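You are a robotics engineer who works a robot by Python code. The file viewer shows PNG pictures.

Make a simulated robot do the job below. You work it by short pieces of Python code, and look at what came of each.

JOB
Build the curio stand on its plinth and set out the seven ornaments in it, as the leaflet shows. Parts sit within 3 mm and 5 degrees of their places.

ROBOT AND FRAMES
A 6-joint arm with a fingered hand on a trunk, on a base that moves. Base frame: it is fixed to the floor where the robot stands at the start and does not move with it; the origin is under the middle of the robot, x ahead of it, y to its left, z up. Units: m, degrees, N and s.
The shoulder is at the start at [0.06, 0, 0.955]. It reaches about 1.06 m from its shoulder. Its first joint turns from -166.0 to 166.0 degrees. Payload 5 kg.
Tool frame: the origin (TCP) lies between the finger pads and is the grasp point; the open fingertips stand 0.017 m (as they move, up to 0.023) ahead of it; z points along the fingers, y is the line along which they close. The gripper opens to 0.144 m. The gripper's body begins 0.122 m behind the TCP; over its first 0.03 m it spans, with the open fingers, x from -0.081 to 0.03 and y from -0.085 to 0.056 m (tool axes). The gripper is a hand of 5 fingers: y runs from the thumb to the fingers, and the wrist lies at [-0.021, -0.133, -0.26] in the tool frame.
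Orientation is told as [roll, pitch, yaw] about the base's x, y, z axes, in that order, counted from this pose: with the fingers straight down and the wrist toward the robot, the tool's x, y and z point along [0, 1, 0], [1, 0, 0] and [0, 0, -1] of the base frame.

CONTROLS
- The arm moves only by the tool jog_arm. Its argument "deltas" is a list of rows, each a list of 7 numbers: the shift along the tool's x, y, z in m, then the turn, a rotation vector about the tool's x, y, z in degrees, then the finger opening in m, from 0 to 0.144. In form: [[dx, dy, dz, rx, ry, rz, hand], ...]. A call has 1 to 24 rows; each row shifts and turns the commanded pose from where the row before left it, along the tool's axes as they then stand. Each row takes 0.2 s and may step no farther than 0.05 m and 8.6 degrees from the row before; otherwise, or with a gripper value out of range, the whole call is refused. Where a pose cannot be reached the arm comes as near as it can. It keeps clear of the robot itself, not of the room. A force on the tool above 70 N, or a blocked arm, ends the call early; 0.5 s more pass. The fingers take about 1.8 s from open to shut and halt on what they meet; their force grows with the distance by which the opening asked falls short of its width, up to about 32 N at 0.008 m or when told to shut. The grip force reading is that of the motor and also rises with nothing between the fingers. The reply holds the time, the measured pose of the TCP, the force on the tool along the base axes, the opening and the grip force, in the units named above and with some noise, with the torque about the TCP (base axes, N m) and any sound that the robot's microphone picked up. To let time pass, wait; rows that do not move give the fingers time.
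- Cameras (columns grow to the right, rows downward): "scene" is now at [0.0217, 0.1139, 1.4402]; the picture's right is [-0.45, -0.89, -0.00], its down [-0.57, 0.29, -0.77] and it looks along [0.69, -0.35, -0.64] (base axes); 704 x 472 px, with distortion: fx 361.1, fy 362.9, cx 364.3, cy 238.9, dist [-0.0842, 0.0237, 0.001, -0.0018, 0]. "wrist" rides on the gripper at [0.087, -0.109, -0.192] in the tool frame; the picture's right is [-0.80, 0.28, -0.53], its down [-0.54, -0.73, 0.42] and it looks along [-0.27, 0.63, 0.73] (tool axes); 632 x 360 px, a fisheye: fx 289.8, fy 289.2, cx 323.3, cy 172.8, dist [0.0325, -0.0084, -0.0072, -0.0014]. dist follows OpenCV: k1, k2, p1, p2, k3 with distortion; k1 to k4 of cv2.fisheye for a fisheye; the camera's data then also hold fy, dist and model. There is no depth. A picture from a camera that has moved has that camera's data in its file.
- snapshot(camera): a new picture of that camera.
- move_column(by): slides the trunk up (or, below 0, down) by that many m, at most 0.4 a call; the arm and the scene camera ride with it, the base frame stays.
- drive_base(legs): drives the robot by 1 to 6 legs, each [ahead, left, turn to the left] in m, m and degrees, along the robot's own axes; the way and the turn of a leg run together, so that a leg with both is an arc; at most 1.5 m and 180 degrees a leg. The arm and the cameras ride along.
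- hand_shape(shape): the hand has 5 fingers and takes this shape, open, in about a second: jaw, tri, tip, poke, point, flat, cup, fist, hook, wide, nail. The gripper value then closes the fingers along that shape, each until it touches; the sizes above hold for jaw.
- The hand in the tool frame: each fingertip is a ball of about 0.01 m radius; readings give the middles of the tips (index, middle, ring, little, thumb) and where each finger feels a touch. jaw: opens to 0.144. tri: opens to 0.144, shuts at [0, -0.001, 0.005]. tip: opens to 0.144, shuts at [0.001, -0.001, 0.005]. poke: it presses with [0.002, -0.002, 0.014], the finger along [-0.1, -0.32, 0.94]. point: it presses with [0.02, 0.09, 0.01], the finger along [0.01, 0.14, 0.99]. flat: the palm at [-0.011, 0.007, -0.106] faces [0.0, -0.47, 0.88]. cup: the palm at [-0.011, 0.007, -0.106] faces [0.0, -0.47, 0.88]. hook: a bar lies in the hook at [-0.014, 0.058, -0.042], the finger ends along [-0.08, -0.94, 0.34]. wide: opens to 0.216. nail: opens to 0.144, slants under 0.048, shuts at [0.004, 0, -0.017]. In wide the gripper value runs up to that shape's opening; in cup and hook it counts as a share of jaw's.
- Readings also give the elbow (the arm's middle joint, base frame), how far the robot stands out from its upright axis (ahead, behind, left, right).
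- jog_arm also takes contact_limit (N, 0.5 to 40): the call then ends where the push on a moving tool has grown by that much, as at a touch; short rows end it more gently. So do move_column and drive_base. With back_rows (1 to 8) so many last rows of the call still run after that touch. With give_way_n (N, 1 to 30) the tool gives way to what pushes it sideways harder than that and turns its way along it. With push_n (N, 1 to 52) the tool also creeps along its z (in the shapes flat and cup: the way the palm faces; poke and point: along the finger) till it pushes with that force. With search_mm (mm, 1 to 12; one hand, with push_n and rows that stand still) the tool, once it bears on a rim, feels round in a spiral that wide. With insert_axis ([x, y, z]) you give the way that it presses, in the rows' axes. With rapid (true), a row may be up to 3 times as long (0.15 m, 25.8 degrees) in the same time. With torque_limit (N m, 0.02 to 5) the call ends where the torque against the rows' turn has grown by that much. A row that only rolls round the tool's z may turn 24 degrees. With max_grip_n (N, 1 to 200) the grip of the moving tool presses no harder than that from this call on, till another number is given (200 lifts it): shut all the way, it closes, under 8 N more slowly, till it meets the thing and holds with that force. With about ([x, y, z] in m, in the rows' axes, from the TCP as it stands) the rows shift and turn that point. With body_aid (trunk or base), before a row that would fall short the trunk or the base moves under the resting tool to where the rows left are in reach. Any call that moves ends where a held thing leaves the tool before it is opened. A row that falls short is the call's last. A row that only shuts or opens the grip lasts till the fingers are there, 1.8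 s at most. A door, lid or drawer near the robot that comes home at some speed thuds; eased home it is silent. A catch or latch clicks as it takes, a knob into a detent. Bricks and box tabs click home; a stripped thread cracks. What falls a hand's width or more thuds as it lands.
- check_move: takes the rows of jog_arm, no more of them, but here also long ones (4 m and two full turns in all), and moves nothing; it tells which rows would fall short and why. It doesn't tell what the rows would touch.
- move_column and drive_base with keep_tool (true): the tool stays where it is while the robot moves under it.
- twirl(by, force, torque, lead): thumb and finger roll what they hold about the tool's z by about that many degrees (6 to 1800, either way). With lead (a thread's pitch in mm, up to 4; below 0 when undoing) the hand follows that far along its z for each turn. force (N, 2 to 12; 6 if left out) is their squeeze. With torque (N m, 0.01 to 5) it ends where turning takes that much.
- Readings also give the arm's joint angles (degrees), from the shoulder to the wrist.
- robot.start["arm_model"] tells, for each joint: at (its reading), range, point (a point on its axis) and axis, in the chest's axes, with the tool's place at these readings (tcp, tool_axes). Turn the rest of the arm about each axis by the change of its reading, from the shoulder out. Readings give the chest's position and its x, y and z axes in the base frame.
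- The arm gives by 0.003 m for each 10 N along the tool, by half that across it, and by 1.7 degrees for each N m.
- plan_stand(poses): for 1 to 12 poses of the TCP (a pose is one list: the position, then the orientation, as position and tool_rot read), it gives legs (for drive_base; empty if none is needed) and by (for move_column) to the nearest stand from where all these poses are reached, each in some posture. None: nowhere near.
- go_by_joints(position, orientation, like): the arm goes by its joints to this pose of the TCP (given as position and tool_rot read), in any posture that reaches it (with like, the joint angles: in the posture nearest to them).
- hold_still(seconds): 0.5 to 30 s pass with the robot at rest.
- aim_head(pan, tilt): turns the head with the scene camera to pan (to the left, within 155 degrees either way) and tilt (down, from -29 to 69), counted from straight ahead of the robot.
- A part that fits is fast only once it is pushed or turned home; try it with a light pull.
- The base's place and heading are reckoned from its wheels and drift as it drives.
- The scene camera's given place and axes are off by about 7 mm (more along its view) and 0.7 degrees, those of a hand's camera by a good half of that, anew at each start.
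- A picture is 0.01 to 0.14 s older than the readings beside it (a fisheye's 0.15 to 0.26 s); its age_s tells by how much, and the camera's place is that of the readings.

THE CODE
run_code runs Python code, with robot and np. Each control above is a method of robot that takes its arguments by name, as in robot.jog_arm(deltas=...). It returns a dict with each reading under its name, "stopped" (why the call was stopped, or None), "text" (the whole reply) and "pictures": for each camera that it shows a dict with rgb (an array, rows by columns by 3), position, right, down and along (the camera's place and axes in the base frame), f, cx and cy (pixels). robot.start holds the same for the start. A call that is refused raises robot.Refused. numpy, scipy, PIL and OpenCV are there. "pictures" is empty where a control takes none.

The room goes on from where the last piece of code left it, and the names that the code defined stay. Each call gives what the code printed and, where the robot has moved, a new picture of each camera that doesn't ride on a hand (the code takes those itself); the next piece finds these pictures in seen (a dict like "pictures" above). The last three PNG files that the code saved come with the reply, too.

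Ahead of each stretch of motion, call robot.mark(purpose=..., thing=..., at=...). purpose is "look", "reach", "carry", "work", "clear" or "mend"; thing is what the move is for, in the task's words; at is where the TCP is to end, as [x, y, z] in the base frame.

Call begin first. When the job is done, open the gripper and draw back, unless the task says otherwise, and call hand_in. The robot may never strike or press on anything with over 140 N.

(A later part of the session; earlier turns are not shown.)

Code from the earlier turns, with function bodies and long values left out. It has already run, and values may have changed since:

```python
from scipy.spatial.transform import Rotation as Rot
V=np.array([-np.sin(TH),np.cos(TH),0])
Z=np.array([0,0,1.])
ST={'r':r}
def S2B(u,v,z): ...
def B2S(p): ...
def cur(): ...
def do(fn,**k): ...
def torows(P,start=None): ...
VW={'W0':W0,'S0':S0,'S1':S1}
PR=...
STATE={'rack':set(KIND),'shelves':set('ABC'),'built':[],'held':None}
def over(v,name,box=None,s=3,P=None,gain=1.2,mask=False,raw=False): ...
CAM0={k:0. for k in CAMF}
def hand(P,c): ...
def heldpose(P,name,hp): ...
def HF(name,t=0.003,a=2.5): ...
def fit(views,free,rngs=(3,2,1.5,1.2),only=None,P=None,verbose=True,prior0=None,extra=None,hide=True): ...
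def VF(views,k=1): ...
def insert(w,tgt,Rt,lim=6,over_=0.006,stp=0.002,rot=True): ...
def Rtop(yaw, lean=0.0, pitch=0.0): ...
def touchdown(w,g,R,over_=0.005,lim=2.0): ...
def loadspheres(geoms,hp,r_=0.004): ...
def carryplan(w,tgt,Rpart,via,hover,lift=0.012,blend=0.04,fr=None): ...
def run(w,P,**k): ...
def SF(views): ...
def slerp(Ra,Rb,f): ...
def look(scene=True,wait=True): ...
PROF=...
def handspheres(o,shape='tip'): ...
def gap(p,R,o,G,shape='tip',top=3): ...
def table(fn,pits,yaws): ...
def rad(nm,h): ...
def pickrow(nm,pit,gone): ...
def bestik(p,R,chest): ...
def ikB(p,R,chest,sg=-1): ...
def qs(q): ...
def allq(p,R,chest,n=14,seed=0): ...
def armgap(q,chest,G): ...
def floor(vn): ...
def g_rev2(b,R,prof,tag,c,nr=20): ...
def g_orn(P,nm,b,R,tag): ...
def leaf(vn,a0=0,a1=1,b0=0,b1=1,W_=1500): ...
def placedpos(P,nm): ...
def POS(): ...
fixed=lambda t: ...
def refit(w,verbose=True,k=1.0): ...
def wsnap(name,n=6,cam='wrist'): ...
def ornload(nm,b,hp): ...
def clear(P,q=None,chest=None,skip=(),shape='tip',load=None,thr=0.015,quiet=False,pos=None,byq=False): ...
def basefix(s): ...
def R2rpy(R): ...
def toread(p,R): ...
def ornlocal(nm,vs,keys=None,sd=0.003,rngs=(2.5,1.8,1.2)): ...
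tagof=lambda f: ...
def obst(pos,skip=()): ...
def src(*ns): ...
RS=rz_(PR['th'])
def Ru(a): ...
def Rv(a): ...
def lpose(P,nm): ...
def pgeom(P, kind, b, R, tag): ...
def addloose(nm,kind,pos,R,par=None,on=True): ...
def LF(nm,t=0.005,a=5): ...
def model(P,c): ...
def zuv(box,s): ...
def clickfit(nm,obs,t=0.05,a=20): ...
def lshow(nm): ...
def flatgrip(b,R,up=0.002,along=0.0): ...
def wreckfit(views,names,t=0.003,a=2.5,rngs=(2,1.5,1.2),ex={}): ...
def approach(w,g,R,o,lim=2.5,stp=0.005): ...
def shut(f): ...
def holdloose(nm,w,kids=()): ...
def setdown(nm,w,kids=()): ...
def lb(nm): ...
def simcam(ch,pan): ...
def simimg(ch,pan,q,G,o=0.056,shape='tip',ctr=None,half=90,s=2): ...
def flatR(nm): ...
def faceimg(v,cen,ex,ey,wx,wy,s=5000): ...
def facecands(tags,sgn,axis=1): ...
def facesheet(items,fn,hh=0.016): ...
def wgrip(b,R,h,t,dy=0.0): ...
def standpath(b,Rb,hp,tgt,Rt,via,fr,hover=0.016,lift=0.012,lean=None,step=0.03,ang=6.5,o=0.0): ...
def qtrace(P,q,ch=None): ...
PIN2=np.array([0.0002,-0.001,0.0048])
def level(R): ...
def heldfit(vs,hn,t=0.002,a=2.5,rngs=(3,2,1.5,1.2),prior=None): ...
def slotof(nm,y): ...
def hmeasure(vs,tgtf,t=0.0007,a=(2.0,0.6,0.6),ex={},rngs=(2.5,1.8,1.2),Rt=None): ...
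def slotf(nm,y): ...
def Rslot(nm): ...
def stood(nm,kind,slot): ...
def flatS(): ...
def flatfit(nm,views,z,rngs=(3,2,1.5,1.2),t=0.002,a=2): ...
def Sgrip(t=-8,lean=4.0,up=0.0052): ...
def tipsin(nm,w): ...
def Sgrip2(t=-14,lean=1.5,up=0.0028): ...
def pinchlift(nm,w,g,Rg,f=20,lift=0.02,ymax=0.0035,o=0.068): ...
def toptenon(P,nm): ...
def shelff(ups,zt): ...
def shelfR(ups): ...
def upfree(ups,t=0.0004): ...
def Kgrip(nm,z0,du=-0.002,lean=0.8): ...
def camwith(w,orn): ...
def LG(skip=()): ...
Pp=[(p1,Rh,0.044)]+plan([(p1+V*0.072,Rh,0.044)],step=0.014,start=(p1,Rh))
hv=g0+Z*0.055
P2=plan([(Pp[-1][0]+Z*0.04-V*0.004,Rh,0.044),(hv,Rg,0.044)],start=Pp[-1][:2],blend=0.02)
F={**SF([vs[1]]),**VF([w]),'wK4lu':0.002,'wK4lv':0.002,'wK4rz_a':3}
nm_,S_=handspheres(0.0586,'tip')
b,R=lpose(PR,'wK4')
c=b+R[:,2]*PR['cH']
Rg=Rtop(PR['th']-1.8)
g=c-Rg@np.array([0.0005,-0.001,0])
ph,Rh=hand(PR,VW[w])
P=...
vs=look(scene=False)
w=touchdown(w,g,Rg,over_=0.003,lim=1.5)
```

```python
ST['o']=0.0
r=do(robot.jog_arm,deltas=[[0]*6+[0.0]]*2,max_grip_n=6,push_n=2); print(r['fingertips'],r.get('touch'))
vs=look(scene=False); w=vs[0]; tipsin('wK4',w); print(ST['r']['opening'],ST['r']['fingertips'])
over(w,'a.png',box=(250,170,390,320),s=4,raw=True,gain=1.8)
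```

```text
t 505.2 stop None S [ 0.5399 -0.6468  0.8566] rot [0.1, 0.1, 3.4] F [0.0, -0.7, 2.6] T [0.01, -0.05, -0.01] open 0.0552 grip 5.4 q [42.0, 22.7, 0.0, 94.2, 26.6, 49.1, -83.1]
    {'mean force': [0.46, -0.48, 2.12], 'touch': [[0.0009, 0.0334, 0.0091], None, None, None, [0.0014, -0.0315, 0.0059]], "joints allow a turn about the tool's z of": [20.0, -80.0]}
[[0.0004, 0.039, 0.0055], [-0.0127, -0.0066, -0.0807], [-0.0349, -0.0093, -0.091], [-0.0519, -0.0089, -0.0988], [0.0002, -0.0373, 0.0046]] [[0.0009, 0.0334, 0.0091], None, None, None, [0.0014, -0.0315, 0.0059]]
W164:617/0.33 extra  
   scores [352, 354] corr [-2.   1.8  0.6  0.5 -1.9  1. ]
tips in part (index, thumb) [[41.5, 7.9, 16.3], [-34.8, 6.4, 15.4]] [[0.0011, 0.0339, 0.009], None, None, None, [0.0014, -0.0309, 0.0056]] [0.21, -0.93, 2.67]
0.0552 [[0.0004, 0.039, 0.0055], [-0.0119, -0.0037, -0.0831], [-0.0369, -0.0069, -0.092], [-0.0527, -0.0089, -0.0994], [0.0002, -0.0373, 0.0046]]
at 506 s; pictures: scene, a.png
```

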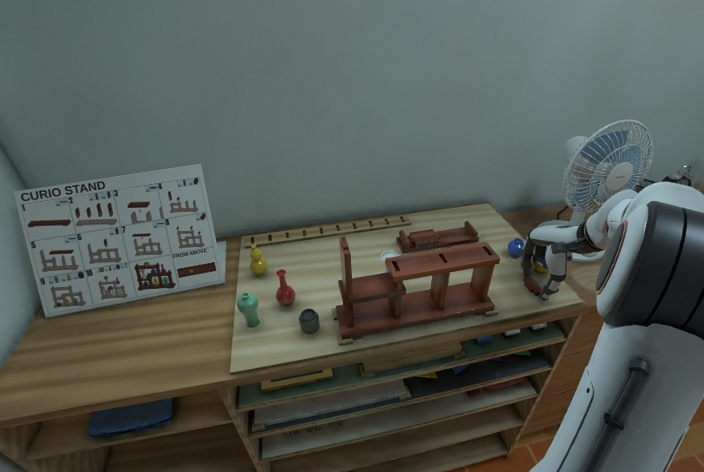

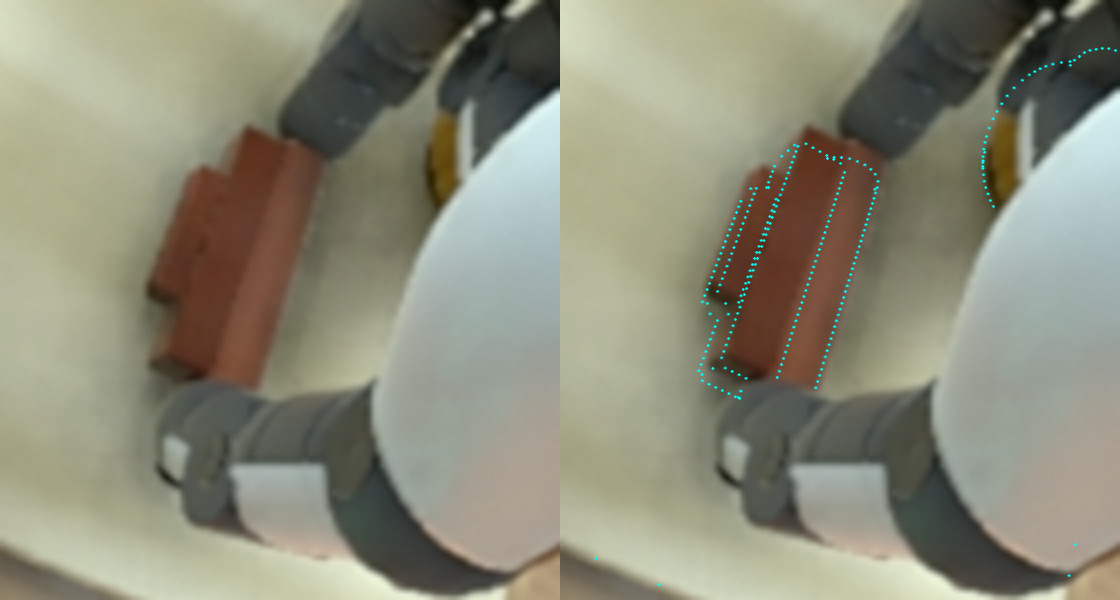

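```python
PR['wK4lu']+=0.0035
F={**VF([w]),'wK4lu':0.002,'wK4lv':0.001,'wK4rz_a':2}
fit([w],F,rngs=(3,2,1.5,1.2),prior0=CAM0,only=fixed); lshow('wK4')
hn=holdloose('wK4',w)
p,R=cur(); r=do(robot.jog_arm,deltas=torows([(p+Z*d,R,0.) for d in (0.002,0.005,0.008)]))
vs=look(); w=vs[0]; heldfit(vs,hn); print(ST['r']['opening'],ST['r']['fingertips'],ST['r']['touch'])
ph,Rh=hand(PR,VW[w]); b,Rb=heldpose(PR,hn,(ph,Rh)); print(B2S(b),np.round(RS.T@Rb,3),'pinch in part',np.round(Rb.T@(ph+Rh@PIN2-b)*1e3,1))
over(w,'a.png',box=(250,170,390,320),s=4,raw=True,gain=1.8)
over(vs[1],'b.png',box=(505,255,565,310),s=10,raw=True,gain=1.8)
```

```text
W164:632/0.34 extra  wK4lu 541.8±0.3, wK4lv -634.2±0.2, wK4rz_a 1.32±0.56
   wK4 K at [ 541.8 -634.2  844.9] x [ 0.999  0.02  -0.033] y [0.032 0.064 0.997] z [ 0.022 -0.998  0.064]
t 506.6 stop None S [ 0.5371 -0.6476  0.8633] rot [0.0, 0.1, 3.4] F [-0.1, -0.1, -1.4] T [0.0, -0.01, -0.02] open 0.0552 grip 6.5 q [42.0, 22.1, 0.0, 94.0, 25.7, 49.8, -82.4]
    {'touch': [[0.0004, 0.0298, 0.0056], None, None, None, [0.0008, -0.0293, 0.0052]], "joints allow a turn about the tool's z of": [20.0, -80.0]}
W165:607/0.28 extra  
   scores [354, 355] corr [-0.5  2.2 -0.7 -0.6 -0.2  0.9]
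W165:683/0.28 S165:996/0.20 extra  g13x -2.1±0.6, g13y 2.2±0.9, g13z -0.6±0.4, g13u_a 0.80±1.39, g13v_a -1.47±0.51, g13z_a 1.13±0.88
0.0552 [[0.0005, 0.0384, 0.0066], [-0.0119, -0.0037, -0.0831], [-0.0369, -0.0069, -0.092], [-0.0527, -0.0089, -0.0994], [0.0007, -0.0377, 0.0049]] [[0.0002, 0.0306, 0.0055], None, None, None, [0.0012, -0.029, 0.0051]]
[ 0.5396 -0.6323  0.8544] [[ 1.     0.014 -0.004]
 [-0.005  0.05  -0.999]
 [-0.014  0.999  0.05 ]] pinch in part [-1.2  4.9 16.9]
at 507 s; pictures: scene, a.png, b.png
```

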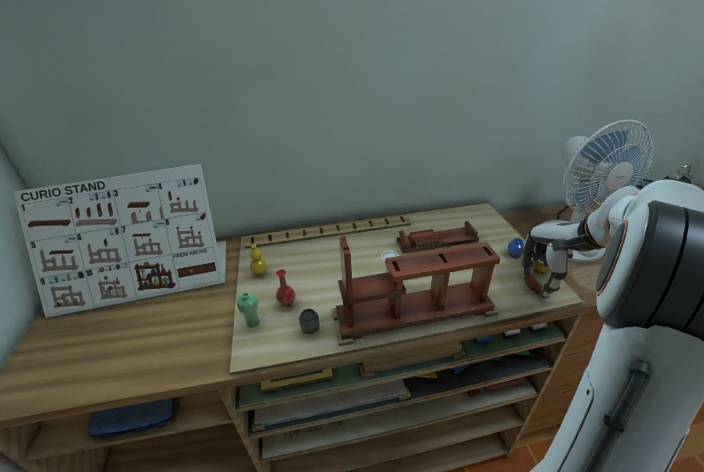

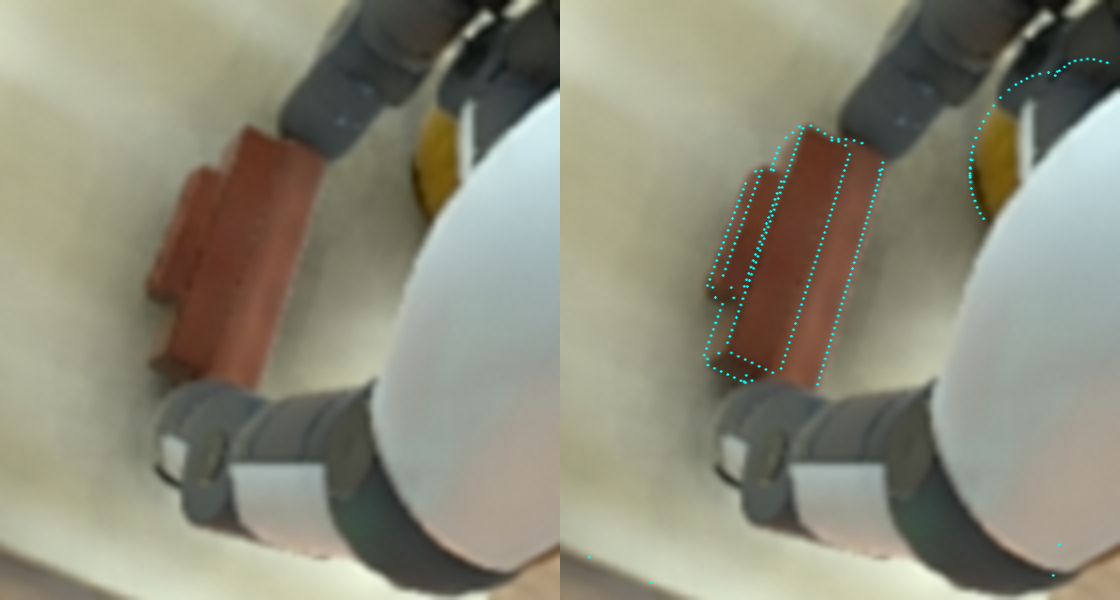

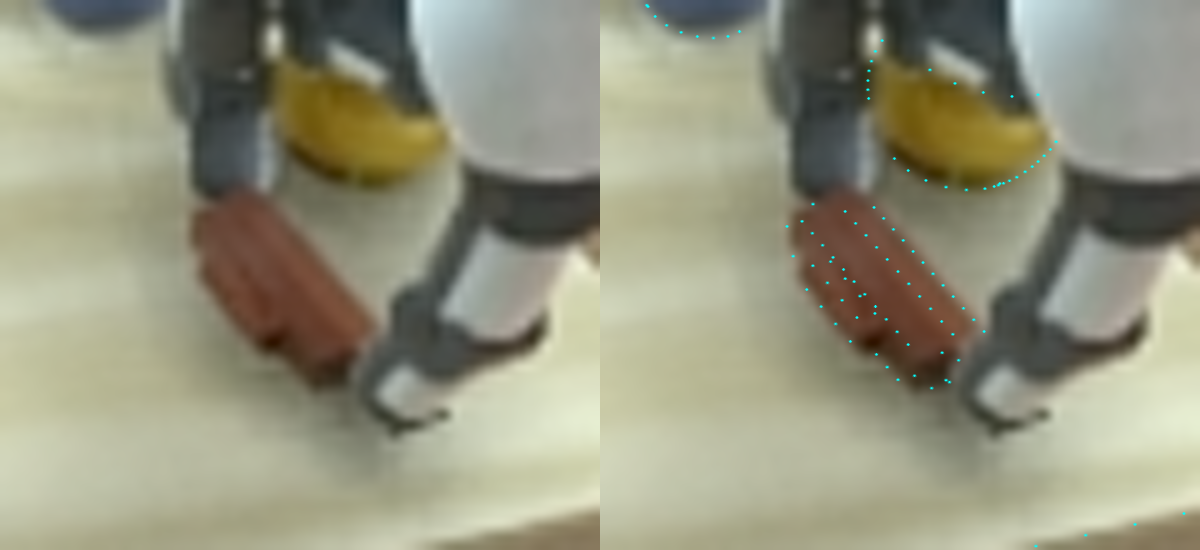

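```python
lshow('yB')
def Klie(a=3.0):  # cap on its side, top to the right
    return RS@Rot.from_euler('x',90-a,degrees=True).as_matrix()
RK=Klie(); print(np.round(RS.T@RK,3))
tK=lambda P:slotf('yB',-0.067+0.0152)(P)+Z*0.0062
tgt=tK(PR); print(B2S(tgt))
ph,Rh=hand(PR,VW[w]); b,Rb=heldpose(PR,hn,(ph,Rh))
via=[b+Z*0.02,S2B(0.536,-0.60,1.035),S2B(0.533,B2S(tgt)[1]-0.01,1.035)]
P=carryplan(w,tgt,RK,via[1:],hover=0.012,lift=0.012,blend=0.05)
ld=loadspheres(ST['geom'](PR,b,Rb),(ph,Rh))
clear([(p,R,0.0586) for p,R,o in P],load=ld,thr=0.035)
```

```text
yB B at [ 533.  -388.3  988. ] x [1.    0.005 0.   ] y [-0.005  1.     0.   ] z [-0. -0.  1.]
[[ 1.     0.     0.   ]
 [ 0.     0.052 -0.999]
 [ 0.     0.999  0.052]]
[ 0.5334 -0.4401  0.9942]
n 12 ik err 0.0000 q end [ 25  -3   0 104   9  55 -54] q4 83..104 q5 7..25 q6 50..68 q7 -81..-53 max step 4 | thumb/table 12@0, load/yB 12@11, load/table 12@0, index/table 13@0, thumb/yB 15@11, index/yB 15@11, index/gold 22@0, thumb/y4 34@11, load/y4t 35@11, index/y4 35@11
at 507 s; pictures: none, as the robot has not moved
```

```python
robot.mark(purpose='mend',thing='fallen cap',at=[float(x) for x in P[-1][0]-Z*0.012])
P=carryplan(w,tgt,RK,via[1:],hover=0.012,lift=0.012,blend=0.05)
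r=run(w,P)
vs=look(); w=vs[0]; print(ST['r']['opening'],ST['r']['touch'])
f0=hmeasure(vs,tK,ex={'yBlu':0.0004,'yBlv':0.0006},Rt=RK)
over(w,'a.png',s=2,gain=1.5)
```

```text
t 509.9 stop None S [ 0.5296 -0.4563  1.015 ] rot [-0.1, -0.5, 3.8] F [0.3, 0.8, -0.3] T [-0.01, 0.01, 0.0] open 0.0552 grip 6.3 q [25.0, -3.6, 0.0, 104.6, 8.5, 55.0, -54.1]
    {'touch': [[-0.0001, 0.0307, 0.0061], None, None, None, [0.0011, -0.0299, 0.0051]], "joints allow a turn about the tool's z of": [150.0, -90.0]}
W166:980/0.34 extra  
   scores [605, 605] corr [ 1.2  0.  -0.2  0.4 -2.  -0.2]
0.0552 [[-0.0008, 0.0309, 0.0056], None, None, None, [0.0009, -0.0298, 0.005]]
W166:1074/0.35 S166:946/0.22 extra  g13x -2.4±0.4, g13y 2.4±0.5, g13z -0.3±0.3, g13u_a -1.01±1.19, g13v_a -1.67±0.37, g13z_a 1.32±0.52, yBlu 533.1±0.1, yBlv -388.0±0.1
  foot - slot mm [-0.09 -1.63 11.07] ± [0.4  0.3  0.61] deg [-1.82 -0.24 -0.1 ]
at 510 s; pictures: scene, a.png
```

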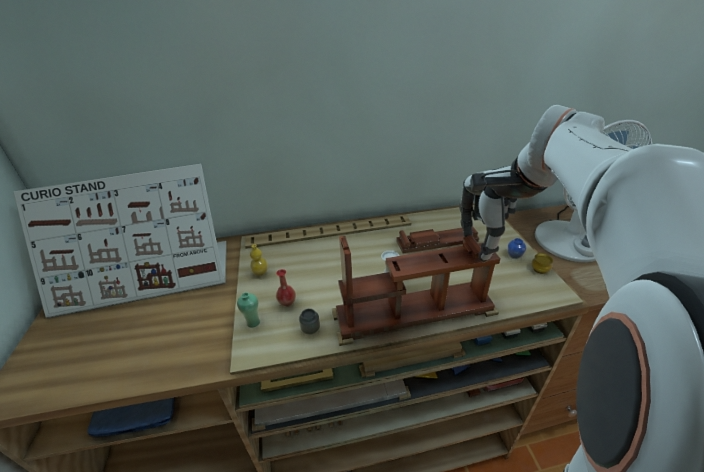

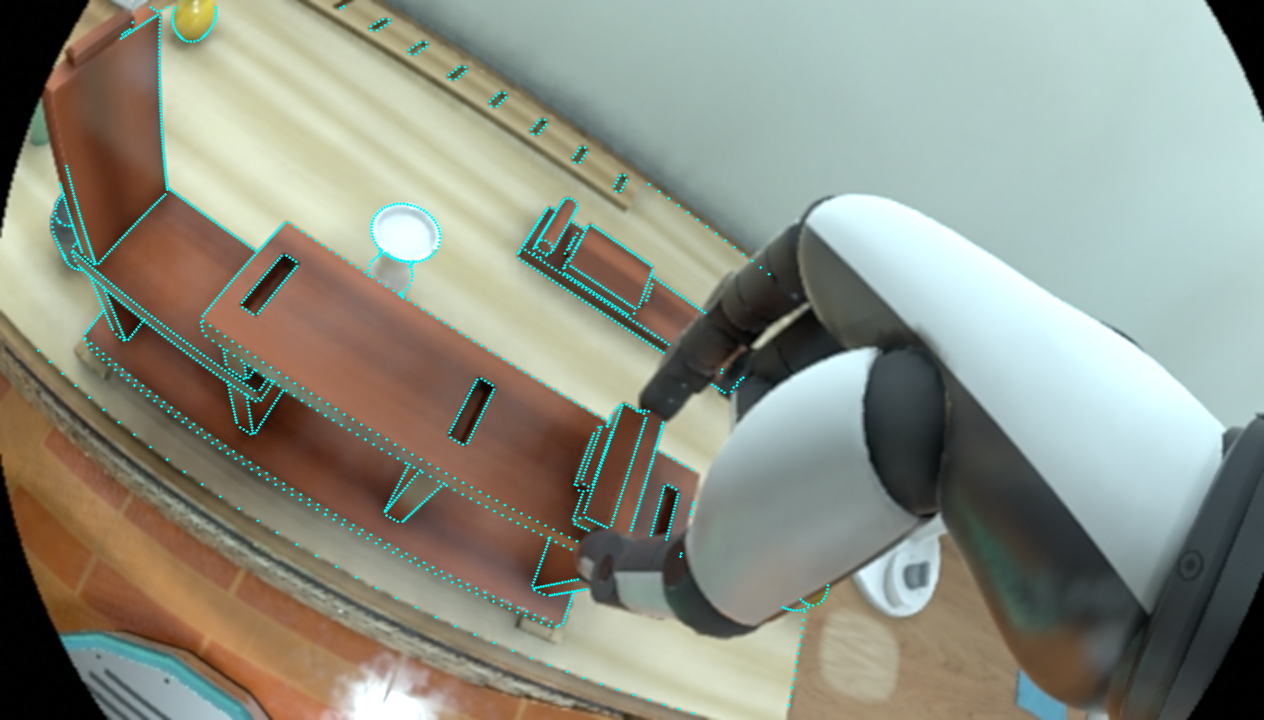

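```python
bK=tK(PR)+V*f0[1]
r=insert(w,bK,RK,lim=1.8,over_=0.003,rot=False)
vs=look(); w=vs[0]; print(ST['r']['mean force'],ST['r']['touch'])
f0=hmeasure(vs,tK,Rt=RK)
for t in (40,45,50,55):
    g,Rg=wgrip(bK,RK,PR['cH'],t,dy=0.0015)
    print('t',t); q,_,_=clear([(g,Rg,0.068)],thr=0.03)
    tg=slotf('yB',-0.1)(PR); Pk=standpath(bK,RK,(g,Rg),tg,RS,[bK+Z*0.03-V*0.02],[0.6],hover=0.0,lift=0.012,o=0.0586)
    clear(Pk,q,thr=0.03)
```

```text
t 512.7 stop stopped in row 9: the force on the tool changed by as much as was asked; the commanded pose now lies on the row's line, as far along as the tool got S [ 0.5324 -0.4561  1.0043] rot [0.0, -0.5, 3.8] F [0.3, -0.2, -0.7] T [0.0, -0.01, -0.01] open 0.0552 grip 5.9 q [25.1, -3.2, 0.0, 105.6, 9.7, 53.6, -54.7]
    {'touch': [[-0.0002, 0.0314, 0.0062], None, None, None, [0.001, -0.0287, 0.0049]], "joints allow a turn about the tool's z of": [150.0, -90.0], 'stopped in row 9': "the force on the tool changed by as much as was asked; the commanded pose now lies on the row's line, as far along as the tool got"}
    moved [  2.9   0.5 -11.1] to go was 11.1
W167:966/0.33 extra  
   scores [604, 604] corr [-0.6  3.1  1.8  0.  -1.  -0.1]
[0.12, 0.06, -0.17] [[0.0004, 0.0312, 0.0062], None, None, None, [0.0007, -0.0283, 0.0045]]
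W167:1043/0.34 S167:938/0.22 extra  g13x -2.4±0.4, g13y 2.6±0.5, g13z -0.4±0.3, g13u_a -1.52±1.35, g13v_a -1.59±0.38, g13z_a 1.49±0.50
  foot - slot mm [ 0.73 -2.05  0.81] ± [0.4  0.32 0.64] deg [-2.32 -0.43 -0.02]
t 40
n 1 ik err 0.0000 q end [ 40  15   0  93  28  87 -75] q4 93..93 q5 27..27 q6 87..87 q7 -74..-74 max step 0 | thumb/yB 7@0, index/yB 7@0, ring/yB 24@0, thumb/y4 26@0, index/y4 28@0, middle/yB 30@0
n 17 ik err 0.0000 q end [  1  -8   0 121 -79  42  13] q4 92..121 q5 -79..27 q6 38..88 q7 -74..13 max step 14 | thumb/yB 5@0, index/yB 6@0, thumb/y4 19@16, index/y4 19@16, thumb/y4t 24@16, index/y4t 25@16, ring/yB 27@0
t 45
n 1 ik err 0.0000 q end [ 41  18   0  92  29  91 -76] q4 92..92 q5 28..28 q6 91..91 q7 -76..-76 max step 0 | thumb/yB 7@0, index/yB 7@0, ring/yB 20@0, middle/yB 26@0, thumb/y4 27@0, index/y4 28@0
n 17 ik err 0.0000 q end [  3  -9   0 120 -69  39   6] q4 91..119 q5 -68..28 q6 38..92 q7 -75..6 max step 14 | thumb/yB 5@0, index/yB 6@0, thumb/y4 19@16, index/y4 20@16, ring/yB 23@0, thumb/y4t 24@16, index/y4t 25@16, middle/yB 30@0
t 50
n 1 ik err 0.0000 q end [ 42  20   0  91  30  95 -77] q4 91..91 q5 29..29 q6 95..95 q7 -77..-77 max step 0 | thumb/yB 7@0, index/yB 7@0, ring/yB 17@0, middle/yB 22@0, thumb/y4 27@0, index/y4 29@0
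n 17 ik err 0.0000 q end [  6  -9   0 118 -57  37  -2] q4 90..117 q5 -56..29 q6 36..96 q7 -76..-2 max step 14 | thumb/yB 5@0, index/yB 6@0, thumb/y4 19@16, ring/yB 19@0, index/y4 20@16, thumb/y4t 24@16, index/y4t 25@16, middle/yB 26@0
t 55
n 1 ik err 0.0000 q end [ 43  23   0  91  31  99 -78] q4 90..90 q5 30..30 q6 98..98 q7 -78..-78 max step 0 | thumb/yB 7@0, index/yB 7@0, ring/yB 14@0, middle/yB 18@0, thumb/y4 27@0, ring/y4t 28@0, ring/y4 29@0, index/y4 29@0
n 17 ik err 0.0000 q end [  9  -9   0 116 -45  36 -12] q4 89..115 q5 -44..30 q6 36..99 q7 -77..-11 max step 13 | thumb/yB 5@0, index/yB 6@0, ring/yB 16@0, thumb/y4 19@16, index/y4 20@16, middle/yB 22@0, thumb/y4t 24@16, index/y4t 25@16
at 513 s; pictures: scene
```

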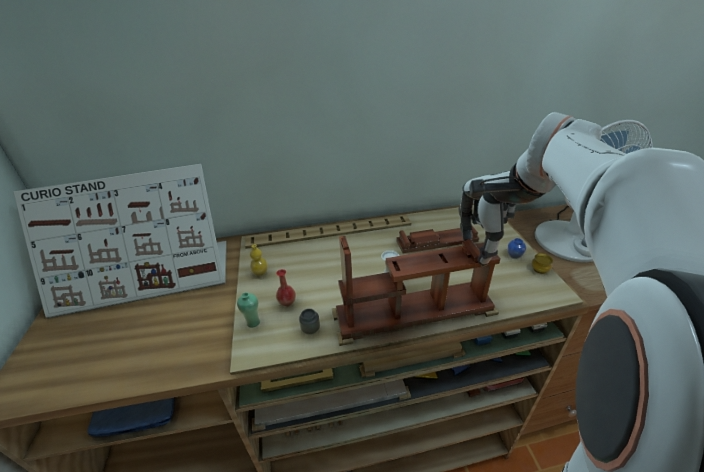

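```python
ph,Rh=hand(PR,VW[w]); b,Rb=heldpose(PR,hn,(ph,Rh)); STATE['held']=None
bb=B2S(b); bb[2]=0.988+0.0062; addloose('wK4','K',bb,RK)
g,Rg=wgrip(*lb('wK4'),PR['cH'],48,dy=0.002)
pin=ph+Rh@PIN2; pg=g+Rg@PIN2; print(B2S(pin),B2S(pg))
P=[(ph-Z*0.0004,Rh,0.064),(ph-Z*0.0004,Rh,0.069),(ph-Z*0.0004,Rh,0.069)]
for a in np.r_[0.07,np.linspace(0.2,0.93,6),1.0]:
    R_=slerp(Rh,Rg,a); P.append((pin+(pg+Z*0.001-pin)*a-R_@PIN2,R_,0.069))
clear(P,thr=0.012)
robot.mark(purpose='mend',thing='fallen cap',at=[float(x) for x in g])
r=run(w,P)
vs=look(); w=vs[0]
F={**SF([vs[1]]),**VF([w]),'wK4lu':0.001,'wK4lv':0.002,'wK4rz_a':2,'yBlu':0.0004,'yBlv':0.0006}
fit(vs,F,rngs=(3,2,1.5,1.2),prior0=CAM0,only=fixed); lshow('wK4'); tipsin('wK4',w)
over(w,'a.png',box=(230,150,390,320),s=4,raw=True,gain=1.6)
```

```text
[ 0.5332 -0.4577  1.0009] [ 0.5343 -0.4569  0.997 ]
n 11 ik err 0.0000 q end [ 42  20   0  91  29  94 -77] q4 91..105 q5 9..29 q6 53..93 q7 -76..-54 max step 6 | index/wK4i 4@0, index/wK4 5@0, thumb/wK4i 5@0, thumb/wK4 6@0, thumb/yB 8@10, index/yB 8@0
t 516.8 stop None S [ 0.5309 -0.4598  1.0003] rot [45.1, 0.1, 5.3] F [0.7, -0.3, 0.0] T [0.01, 0.0, 0.01] open 0.0681 grip 0.0 q [41.8, 18.8, 0.0, 92.2, 29.4, 93.7, -76.8]
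    {"joints allow a turn about the tool's z of": [130.0, -70.0]}
W168:822/0.30 extra  
   scores [556, 556] corr [-1.8  2.3  1.  -1.  -1.5  0.5]
W168:817/0.29 S168:924/0.22 extra  wK4lu 535.1±0.2, wK4lv -441.3±0.2, wK4rz_a -2.30±0.42, yBlu 533.1±0.2, yBlv -388.1±0.2
   wK4 K at [ 535.1 -441.3  994.2] x [ 0.999 -0.04   0.   ] y [0.002 0.052 0.999] z [-0.04  -0.998  0.052]
tips in part (index, thumb) [[44.2, 1.1, 13.5], [-45.7, 1.7, 18.4]] None [0.11, 0.33, -0.03]
at 517 s; pictures: scene, a.png
```

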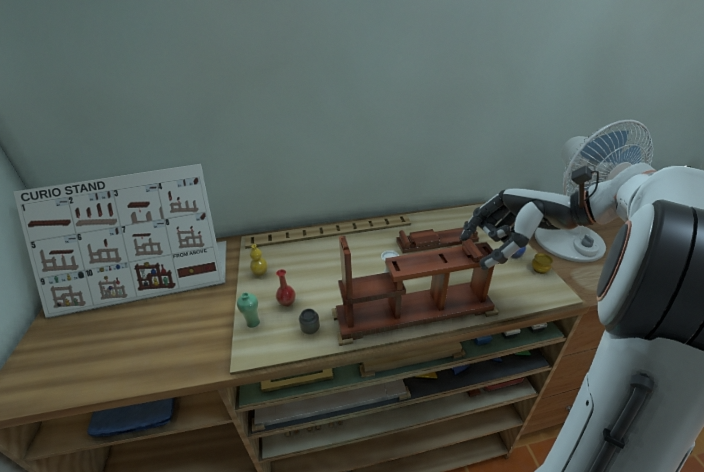

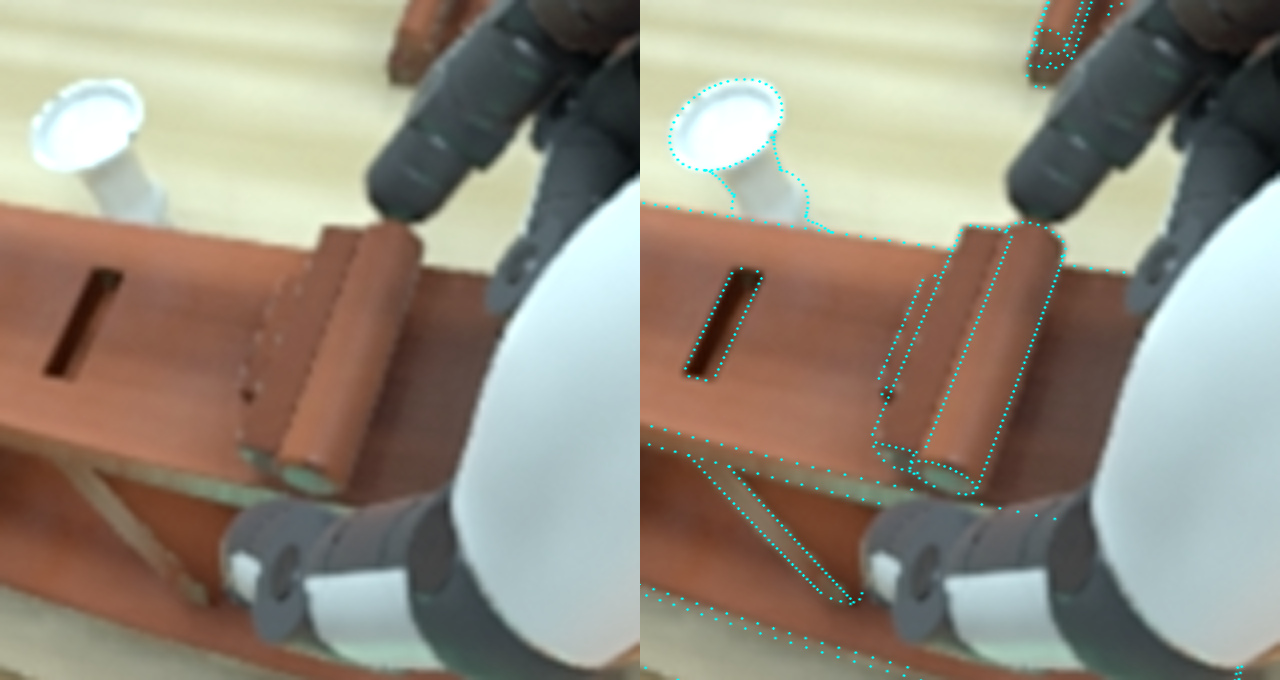

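```python
g,Rg=wgrip(*lb('wK4'),PR['cH'],48,dy=0.002)
r=approach(w,g,Rg,0.066,lim=2.0)
vs=look(scene=False); w=vs[0]; tipsin('wK4',w)
ph,Rh=hand(PR,VW[w]); tips=np.array(VW[w]['r']['fingertips']); c_,R=lpose(PR,'wK4'); T=(ph+tips[[0,4]]@Rh.T-c_)@R
ok=np.abs(T[:,1]-0.001).max()<0.003 and np.abs(T[:,2]-PR['cH']).max()<0.0025 and abs(T[:,0].mean())<0.002
print(ok)
if ok:
    r=shut(14); hn=holdloose('wK4',w)
    p,R=cur(); r=do(robot.jog_arm,deltas=torows([(p+Z*d,R,0.) for d in (0.002,0.006,0.012)]))
    vs=look(); w=vs[0]; heldfit(vs,hn); print(ST['r']['opening'],ST['r']['fingertips'],ST['r']['touch'])
    ph,Rh=hand(PR,VW[w]); b,Rb=heldpose(PR,hn,(ph,Rh)); print(B2S(b),np.round(RS.T@Rb,3),'pinch in part',np.round(Rb.T@(ph+Rh@PIN2-b)*1e3,1))
over(w,'a.png',box=(230,150,390,320),s=4,raw=True,gain=1.6)
```

```text
t 518.0 stop None S [ 0.5343 -0.4577  1.0007] rot [45.2, -0.3, 3.2] F [-1.1, -1.2, 0.2] T [0.02, -0.01, 0.04] open 0.0649 grip 0.0 q [41.9, 17.3, 0.0, 94.4, 31.4, 91.0, -75.4]
    {"joints allow a turn about the tool's z of": [130.0, -70.0]}
W169:817/0.28 extra  
   scores [553, 553] corr [-3.7  2.3 -0.3  1.3 -1.5  0.7]
tips in part (index, thumb) [[44.1, 2.0, 13.3], [-42.6, 2.0, 14.9]] None [0.07, 0.08, 0.48]
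True
t 520.0 stop None S [ 0.5342 -0.4578  1.0006] rot [45.1, -0.1, 3.2] F [0.1, 0.5, -0.3] T [-0.03, 0.01, 0.02] open 0.0546 grip 14.4 q [41.9, 17.3, 0.0, 94.4, 31.4, 91.0, -75.5]
    {'mean force': [0.51, 0.03, -0.25], 'touch': [[0.0002, 0.0317, 0.0046], None, None, None, [-0.0003, -0.029, 0.0044]], "joints allow a turn about the tool's z of": [130.0, -70.0]}
   tips [[0.0004, 0.0388, 0.006], [-0.0125, -0.0058, -0.0791], [-0.035, -0.0092, -0.0893], [-0.0508, -0.0092, -0.0969], [-0.0001, -0.0365, 0.0038]] [('touch', [[0.0002, 0.0317, 0.0046], None, None, None, [-0.0003, -0.029, 0.0044]])]
t 521.0 stop None S [ 0.5325 -0.4568  1.0127] rot [45.1, -0.1, 3.2] F [-0.4, 0.4, 1.8] T [-0.02, 0.0, 0.0] open 0.0542 grip 13.3 q [41.9, 16.5, 0.0, 93.5, 30.5, 92.2, -74.5]
    {'touch': [[0.0, 0.0314, 0.0051], None, None, None, [0.0003, -0.0293, 0.0038]], "joints allow a turn about the tool's z of": [120.0, -70.0]}
W170:770/0.27 extra  
   scores [534, 535] corr [-2.   3.3  0.8 -0.2 -1.6  0.8]
W170:826/0.28 S170:921/0.21 extra  g14x 1.4±0.4, g14y 1.5±0.6, g14z 1.7±0.2, g14u_a 0.67±1.74, g14v_a 1.84±0.51, g14z_a 1.81±0.89
0.0542 [[0.0004, 0.0388, 0.006], [-0.0124, -0.0031, -0.0838], [-0.037, -0.0078, -0.0933], [-0.0525, -0.0079, -0.1002], [-0.0001, -0.0365, 0.0038]] [[-0.0003, 0.0311, 0.0047], None, None, None, [-0.0002, -0.0288, 0.0038]]
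[ 0.5349 -0.4424  1.0087] [[ 1.    -0.03  -0.008]
 [-0.006  0.042 -0.999]
 [ 0.03   0.999  0.042]] pinch in part [-0.8  1.  12.9]
at 522 s; pictures: scene, a.png
```

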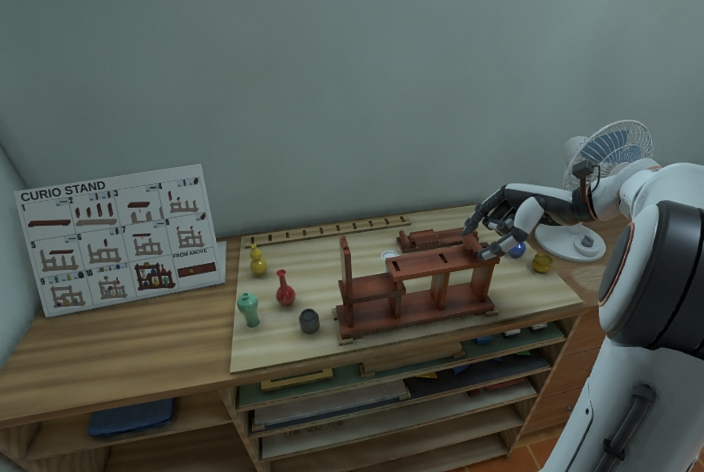

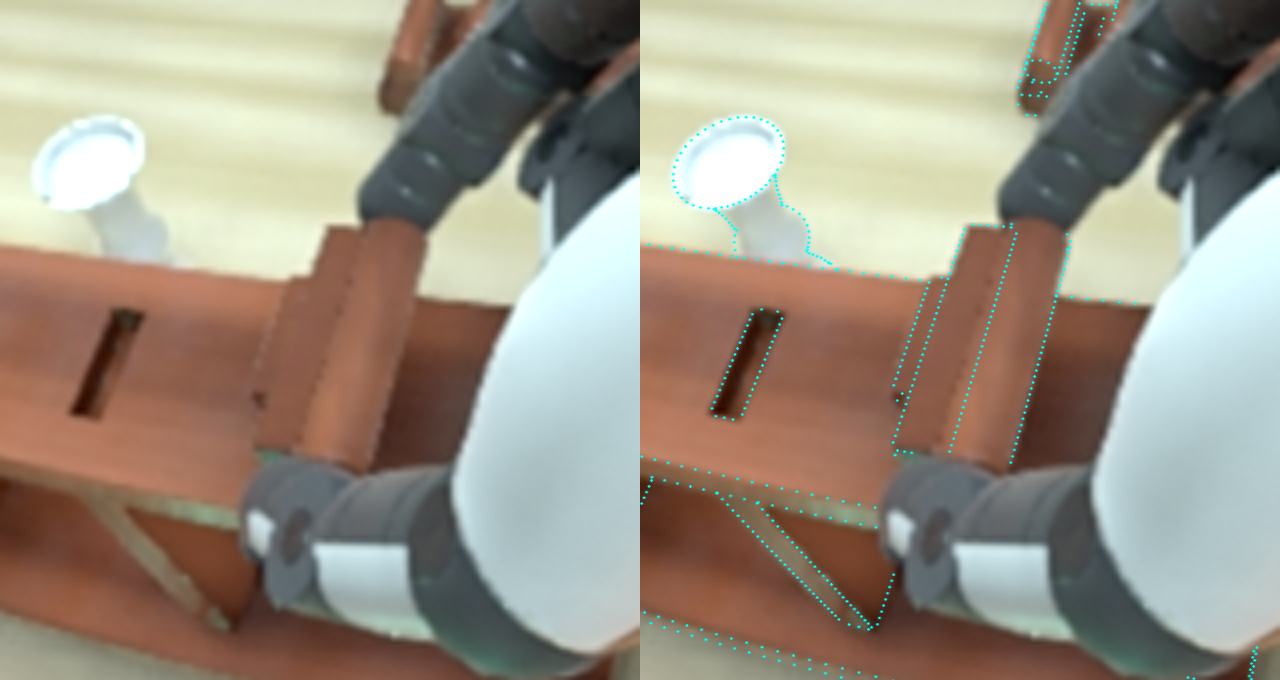

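```python
tf=slotf('yB',-0.1); tg=tf(PR)
ph,Rh=hand(PR,VW[w]); b,Rb=heldpose(PR,hn,(ph,Rh))
Pk=standpath(b,Rb,(ph,Rh),tg,RS,[tg+Z*0.022+V*0.004],[1.0],hover=0.011,lift=0.003,o=0.0)[1:]
ld=loadspheres(ST['geom'](PR,b,Rb),(ph,Rh))
q,best,em=clear([(p,R,0.0586) for p,R,o in Pk],load=ld,thr=0.05)
if min(v[0] for v in best.values())>0.004:
    robot.mark(purpose='mend',thing='fallen cap',at=[float(x) for x in Pk[-1][0]-Z*0.011])
    r=run(w,Pk)
    vs=look(); w=vs[0]; print(ST['r']['opening'],ST['r']['touch'])
    f0=hmeasure(vs,tf,ex={'yBlu':0.0004,'yBlv':0.0006,'yBrz_a':0.2})
    over(w,'a.png',box=(230,150,390,320),s=4,raw=True,gain=1.6)
```

```text
n 16 ik err 0.0000 q end [  4  -9   0 119 -66  39   6] q4 92..118 q5 -65..30 q6 38..92 q7 -73..5 max step 14 | load/yB 4@15, thumb/yB 13@15, load/y4t 13@15, index/yB 15@15, load/y4 18@15, thumb/y4 26@15, index/y4 28@15, thumb/y4t 29@15, index/y4t 31@15, ring/yB 31@0, middle/yB 40@0, ring/y4t 44@0, little/yB 45@0, ring/y4 47@0
t 525.1 stop None S [ 0.531  -0.4812  1.0144] rot [-42.4, -1.7, 3.6] F [0.1, -0.6, -0.2] T [0.01, 0.02, -0.01] open 0.0542 grip 14.1 q [4.1, -10.2, 0.0, 119.2, -65.5, 38.9, 5.8]
    {'touch': [[0.0007, 0.031, 0.0052], None, None, None, [0.0008, -0.0291, 0.0038]], "joints allow a turn about the tool's z of": [220.0, -120.0]}
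W171:888/0.34 extra  
   scores [535, 535] corr [ 0.4  4.7 -1.8  0.7 -1.4 -1.1]
0.0542 [[0.0002, 0.0314, 0.0052], None, None, None, [0.0012, -0.0293, 0.0039]]
W171:930/0.31 S171:774/0.23 extra  g14x 1.1±0.4, g14y 1.5±0.6, g14z 1.6±0.3, g14u_a 1.32±1.50, g14v_a 1.62±0.41, g14z_a 1.62±0.54, yBlu 533.3±0.1, yBlv -388.4±0.1, yBrz_a 0.08±0.07
  foot - slot mm [-0.49  0.53 11.45] ± [0.43 0.64 0.31] deg [ 0.72 -0.35 -0.05]
at 526 s; pictures: scene, a.png
```

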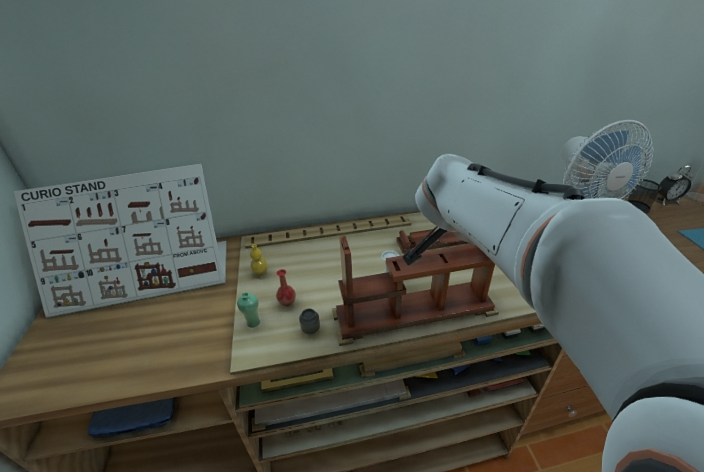

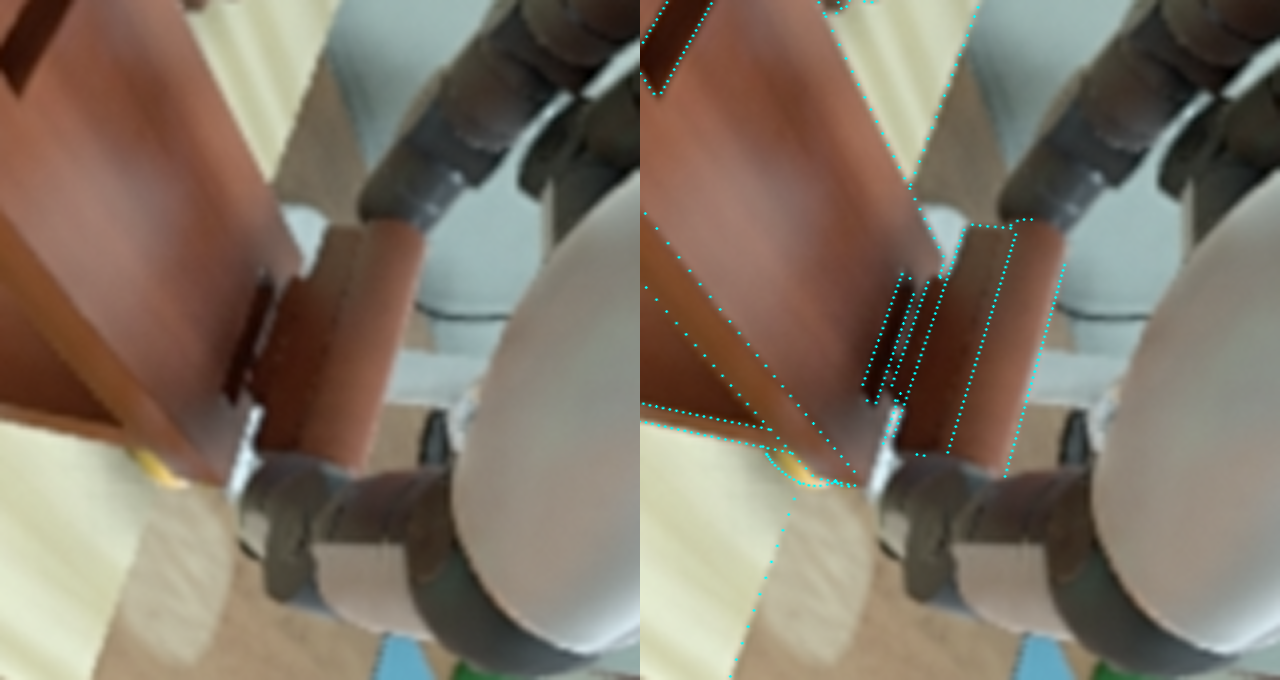

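```python
sv=dict(PR)
allv=['W168','S168','W169','W170','S170','W171','S171']
F={**HF(hn,0.002,2.5),**VF([v for v in allv if v[0]=='W']),**SF([v for v in allv if v[0]=='S']),'wK4lu':0.001,'wK4lv':0.001,'wK4rz_a':1.5,'cL':0.001,'cR':0.0005,'cH':0.0007,'yBlu':0.0004,'yBlv':0.0006}
fit(allv,F,rngs=(2,1.5,1.2),prior0={**CAM0,**{k:0. for k in HF(hn)}},only=lambda t:t not in PROF)
b,Rb=heldpose(PR,hn,hand(PR,VW[w])); print(np.round(B2S(b-tf(PR))*1e3,2),np.round(B2S(np.degrees(Rot.from_matrix(Rb@RS.T).as_rotvec())),2))
over('W171','a.png',box=(270,190,350,280),s=8,raw=True,gain=2.0)
over('W170','b.png',box=(270,190,350,280),s=8,raw=True,gain=1.6)
```

```text
W168:820/0.29 S168:920/0.22 W169:829/0.28 W170:827/0.29 S170:917/0.21 W171:924/0.33 S171:772/0.22 extra  g14x 1.1±0.3, g14y 1.6±0.5, g14z 1.7±0.3, g14u_a 1.66±1.50, g14v_a 1.63±0.46, g14z_a 1.26±0.81, wK4lu 534.8±0.2, wK4lv -441.9±0.2, wK4rz_a -0.69±0.30, cL 57.4±0.2, cR 7.4±0.1, cH 14.8±0.1, yBlu 533.1±0.1, yBlv -388.1±0.1
[-0.32  0.55 11.46] [ 1.03 -0.35 -0.42]
at 526 s; pictures: a.png, b.png
```

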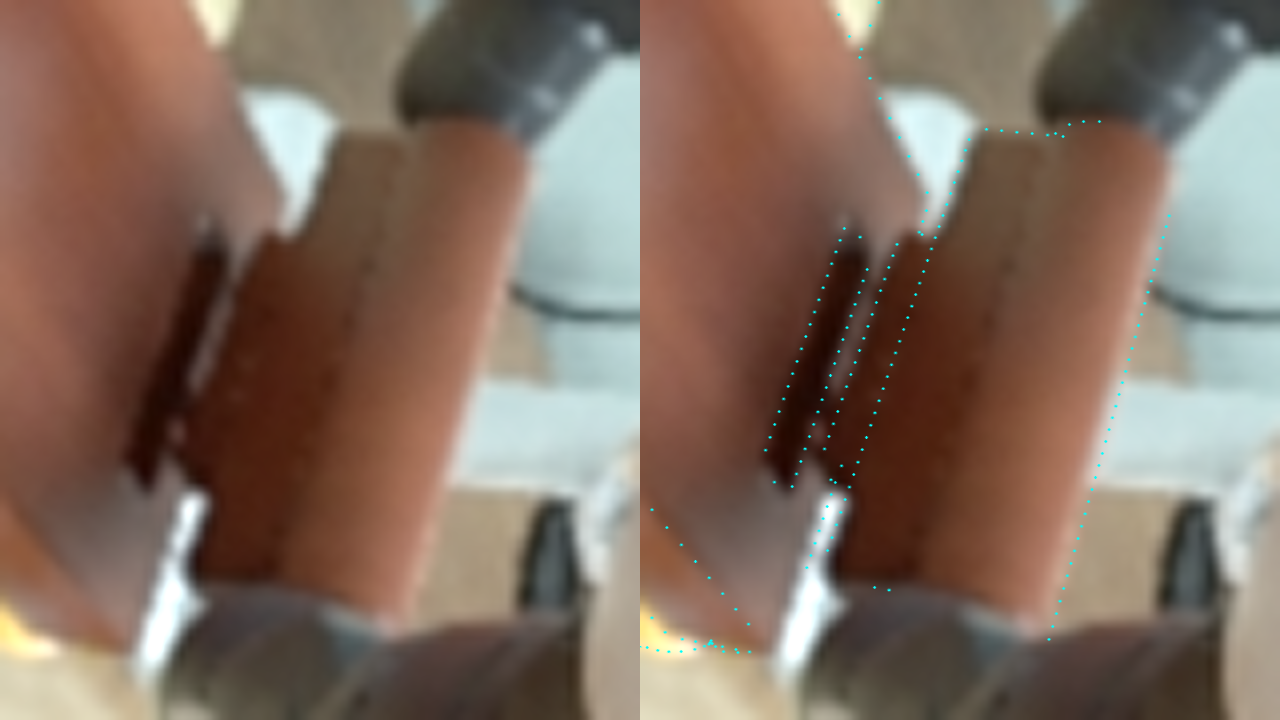

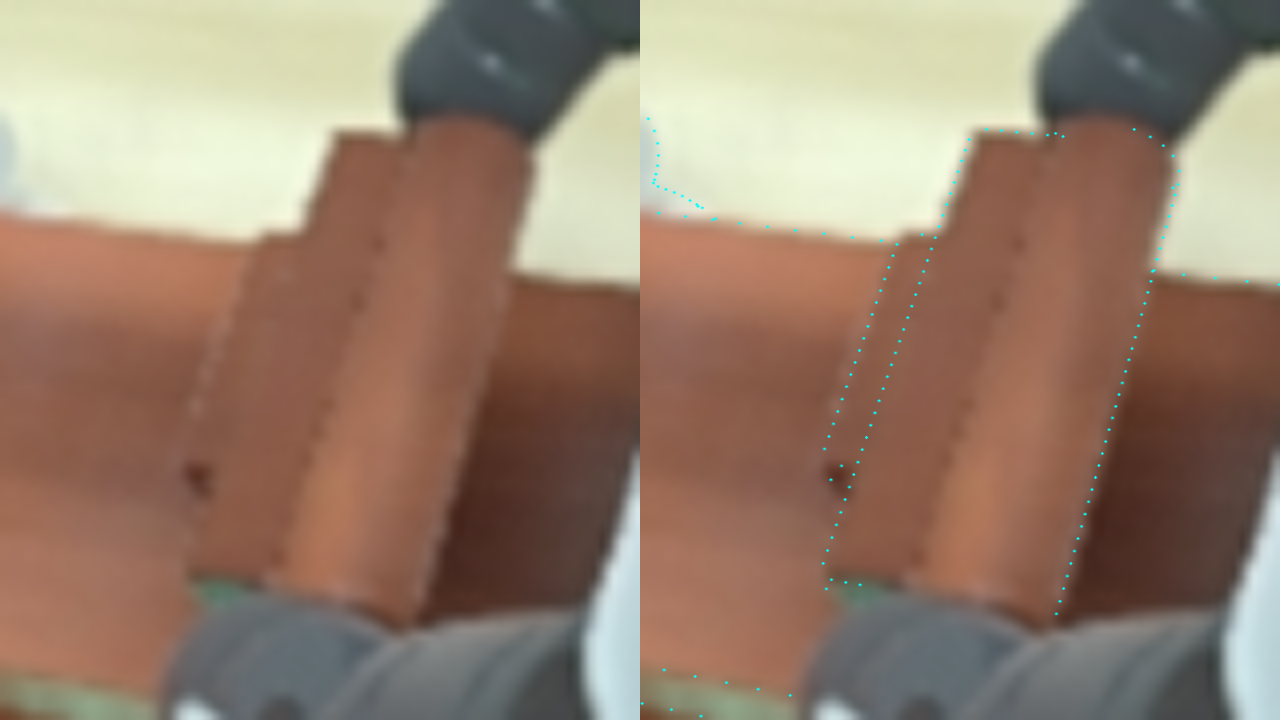

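```python
b,Rb=heldpose(PR,hn,hand(PR,VW[w]))
r=insert(w,tf(PR)+V*0.0003,slerp(Rb,RS,.5),lim=2.5,over_=0.003)
vs=look(); w=vs[0]; print(ST['r']['opening'],ST['r']['mean force'])
f0=hmeasure(vs,tf,ex={'yBlu':0.0004,'yBlv':0.001})
over(w,'a.png',box=(250,170,370,300),s=5,raw=True,gain=2.0)
```

```text
t 527.2 stop stopped in row 5: the force on the tool changed by as much as was asked; the commanded pose now lies on the row's line, as far along as the tool got S [ 0.5337 -0.4827  1.0096] rot [-42.8, -1.6, 4.1] F [-0.2, 0.2, 0.8] T [0.0, 0.01, -0.01] open 0.0542 grip 14.0 q [4.3, -9.9, 0.0, 119.5, -66.0, 38.1, 6.2]
    {'touch': [[-0.0001, 0.0312, 0.005], None, None, None, [0.0012, -0.0298, 0.0041]], "joints allow a turn about the tool's z of": [220.0, 0.0], 'stopped in row 5': "the force on the tool changed by as much as was asked; the commanded pose now lies on the row's line, as far along as the tool got"}
    moved [ 2.8 -1.4 -4.8] to go was 11.5
W172:884/0.32 extra  
   scores [528, 528] corr [-0.5  2.8 -0.7  0.9 -2.1 -0.1]
0.0542 [0.15, 0.26, 0.46]
W172:919/0.32 S172:766/0.22 extra  g14x 1.3±0.4, g14y 1.7±0.6, g14z 1.6±0.3, g14u_a 1.41±1.63, g14v_a 1.44±0.42, g14z_a 1.13±0.52, yBlu 533.2±0.1, yBlv -388.5±0.1
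  foot - slot mm [ 0.95 -0.32  7.9 ] ± [0.41 0.68 0.32] deg [ 0.39 -0.36 -0.05]
at 528 s; pictures: scene, a.png
```

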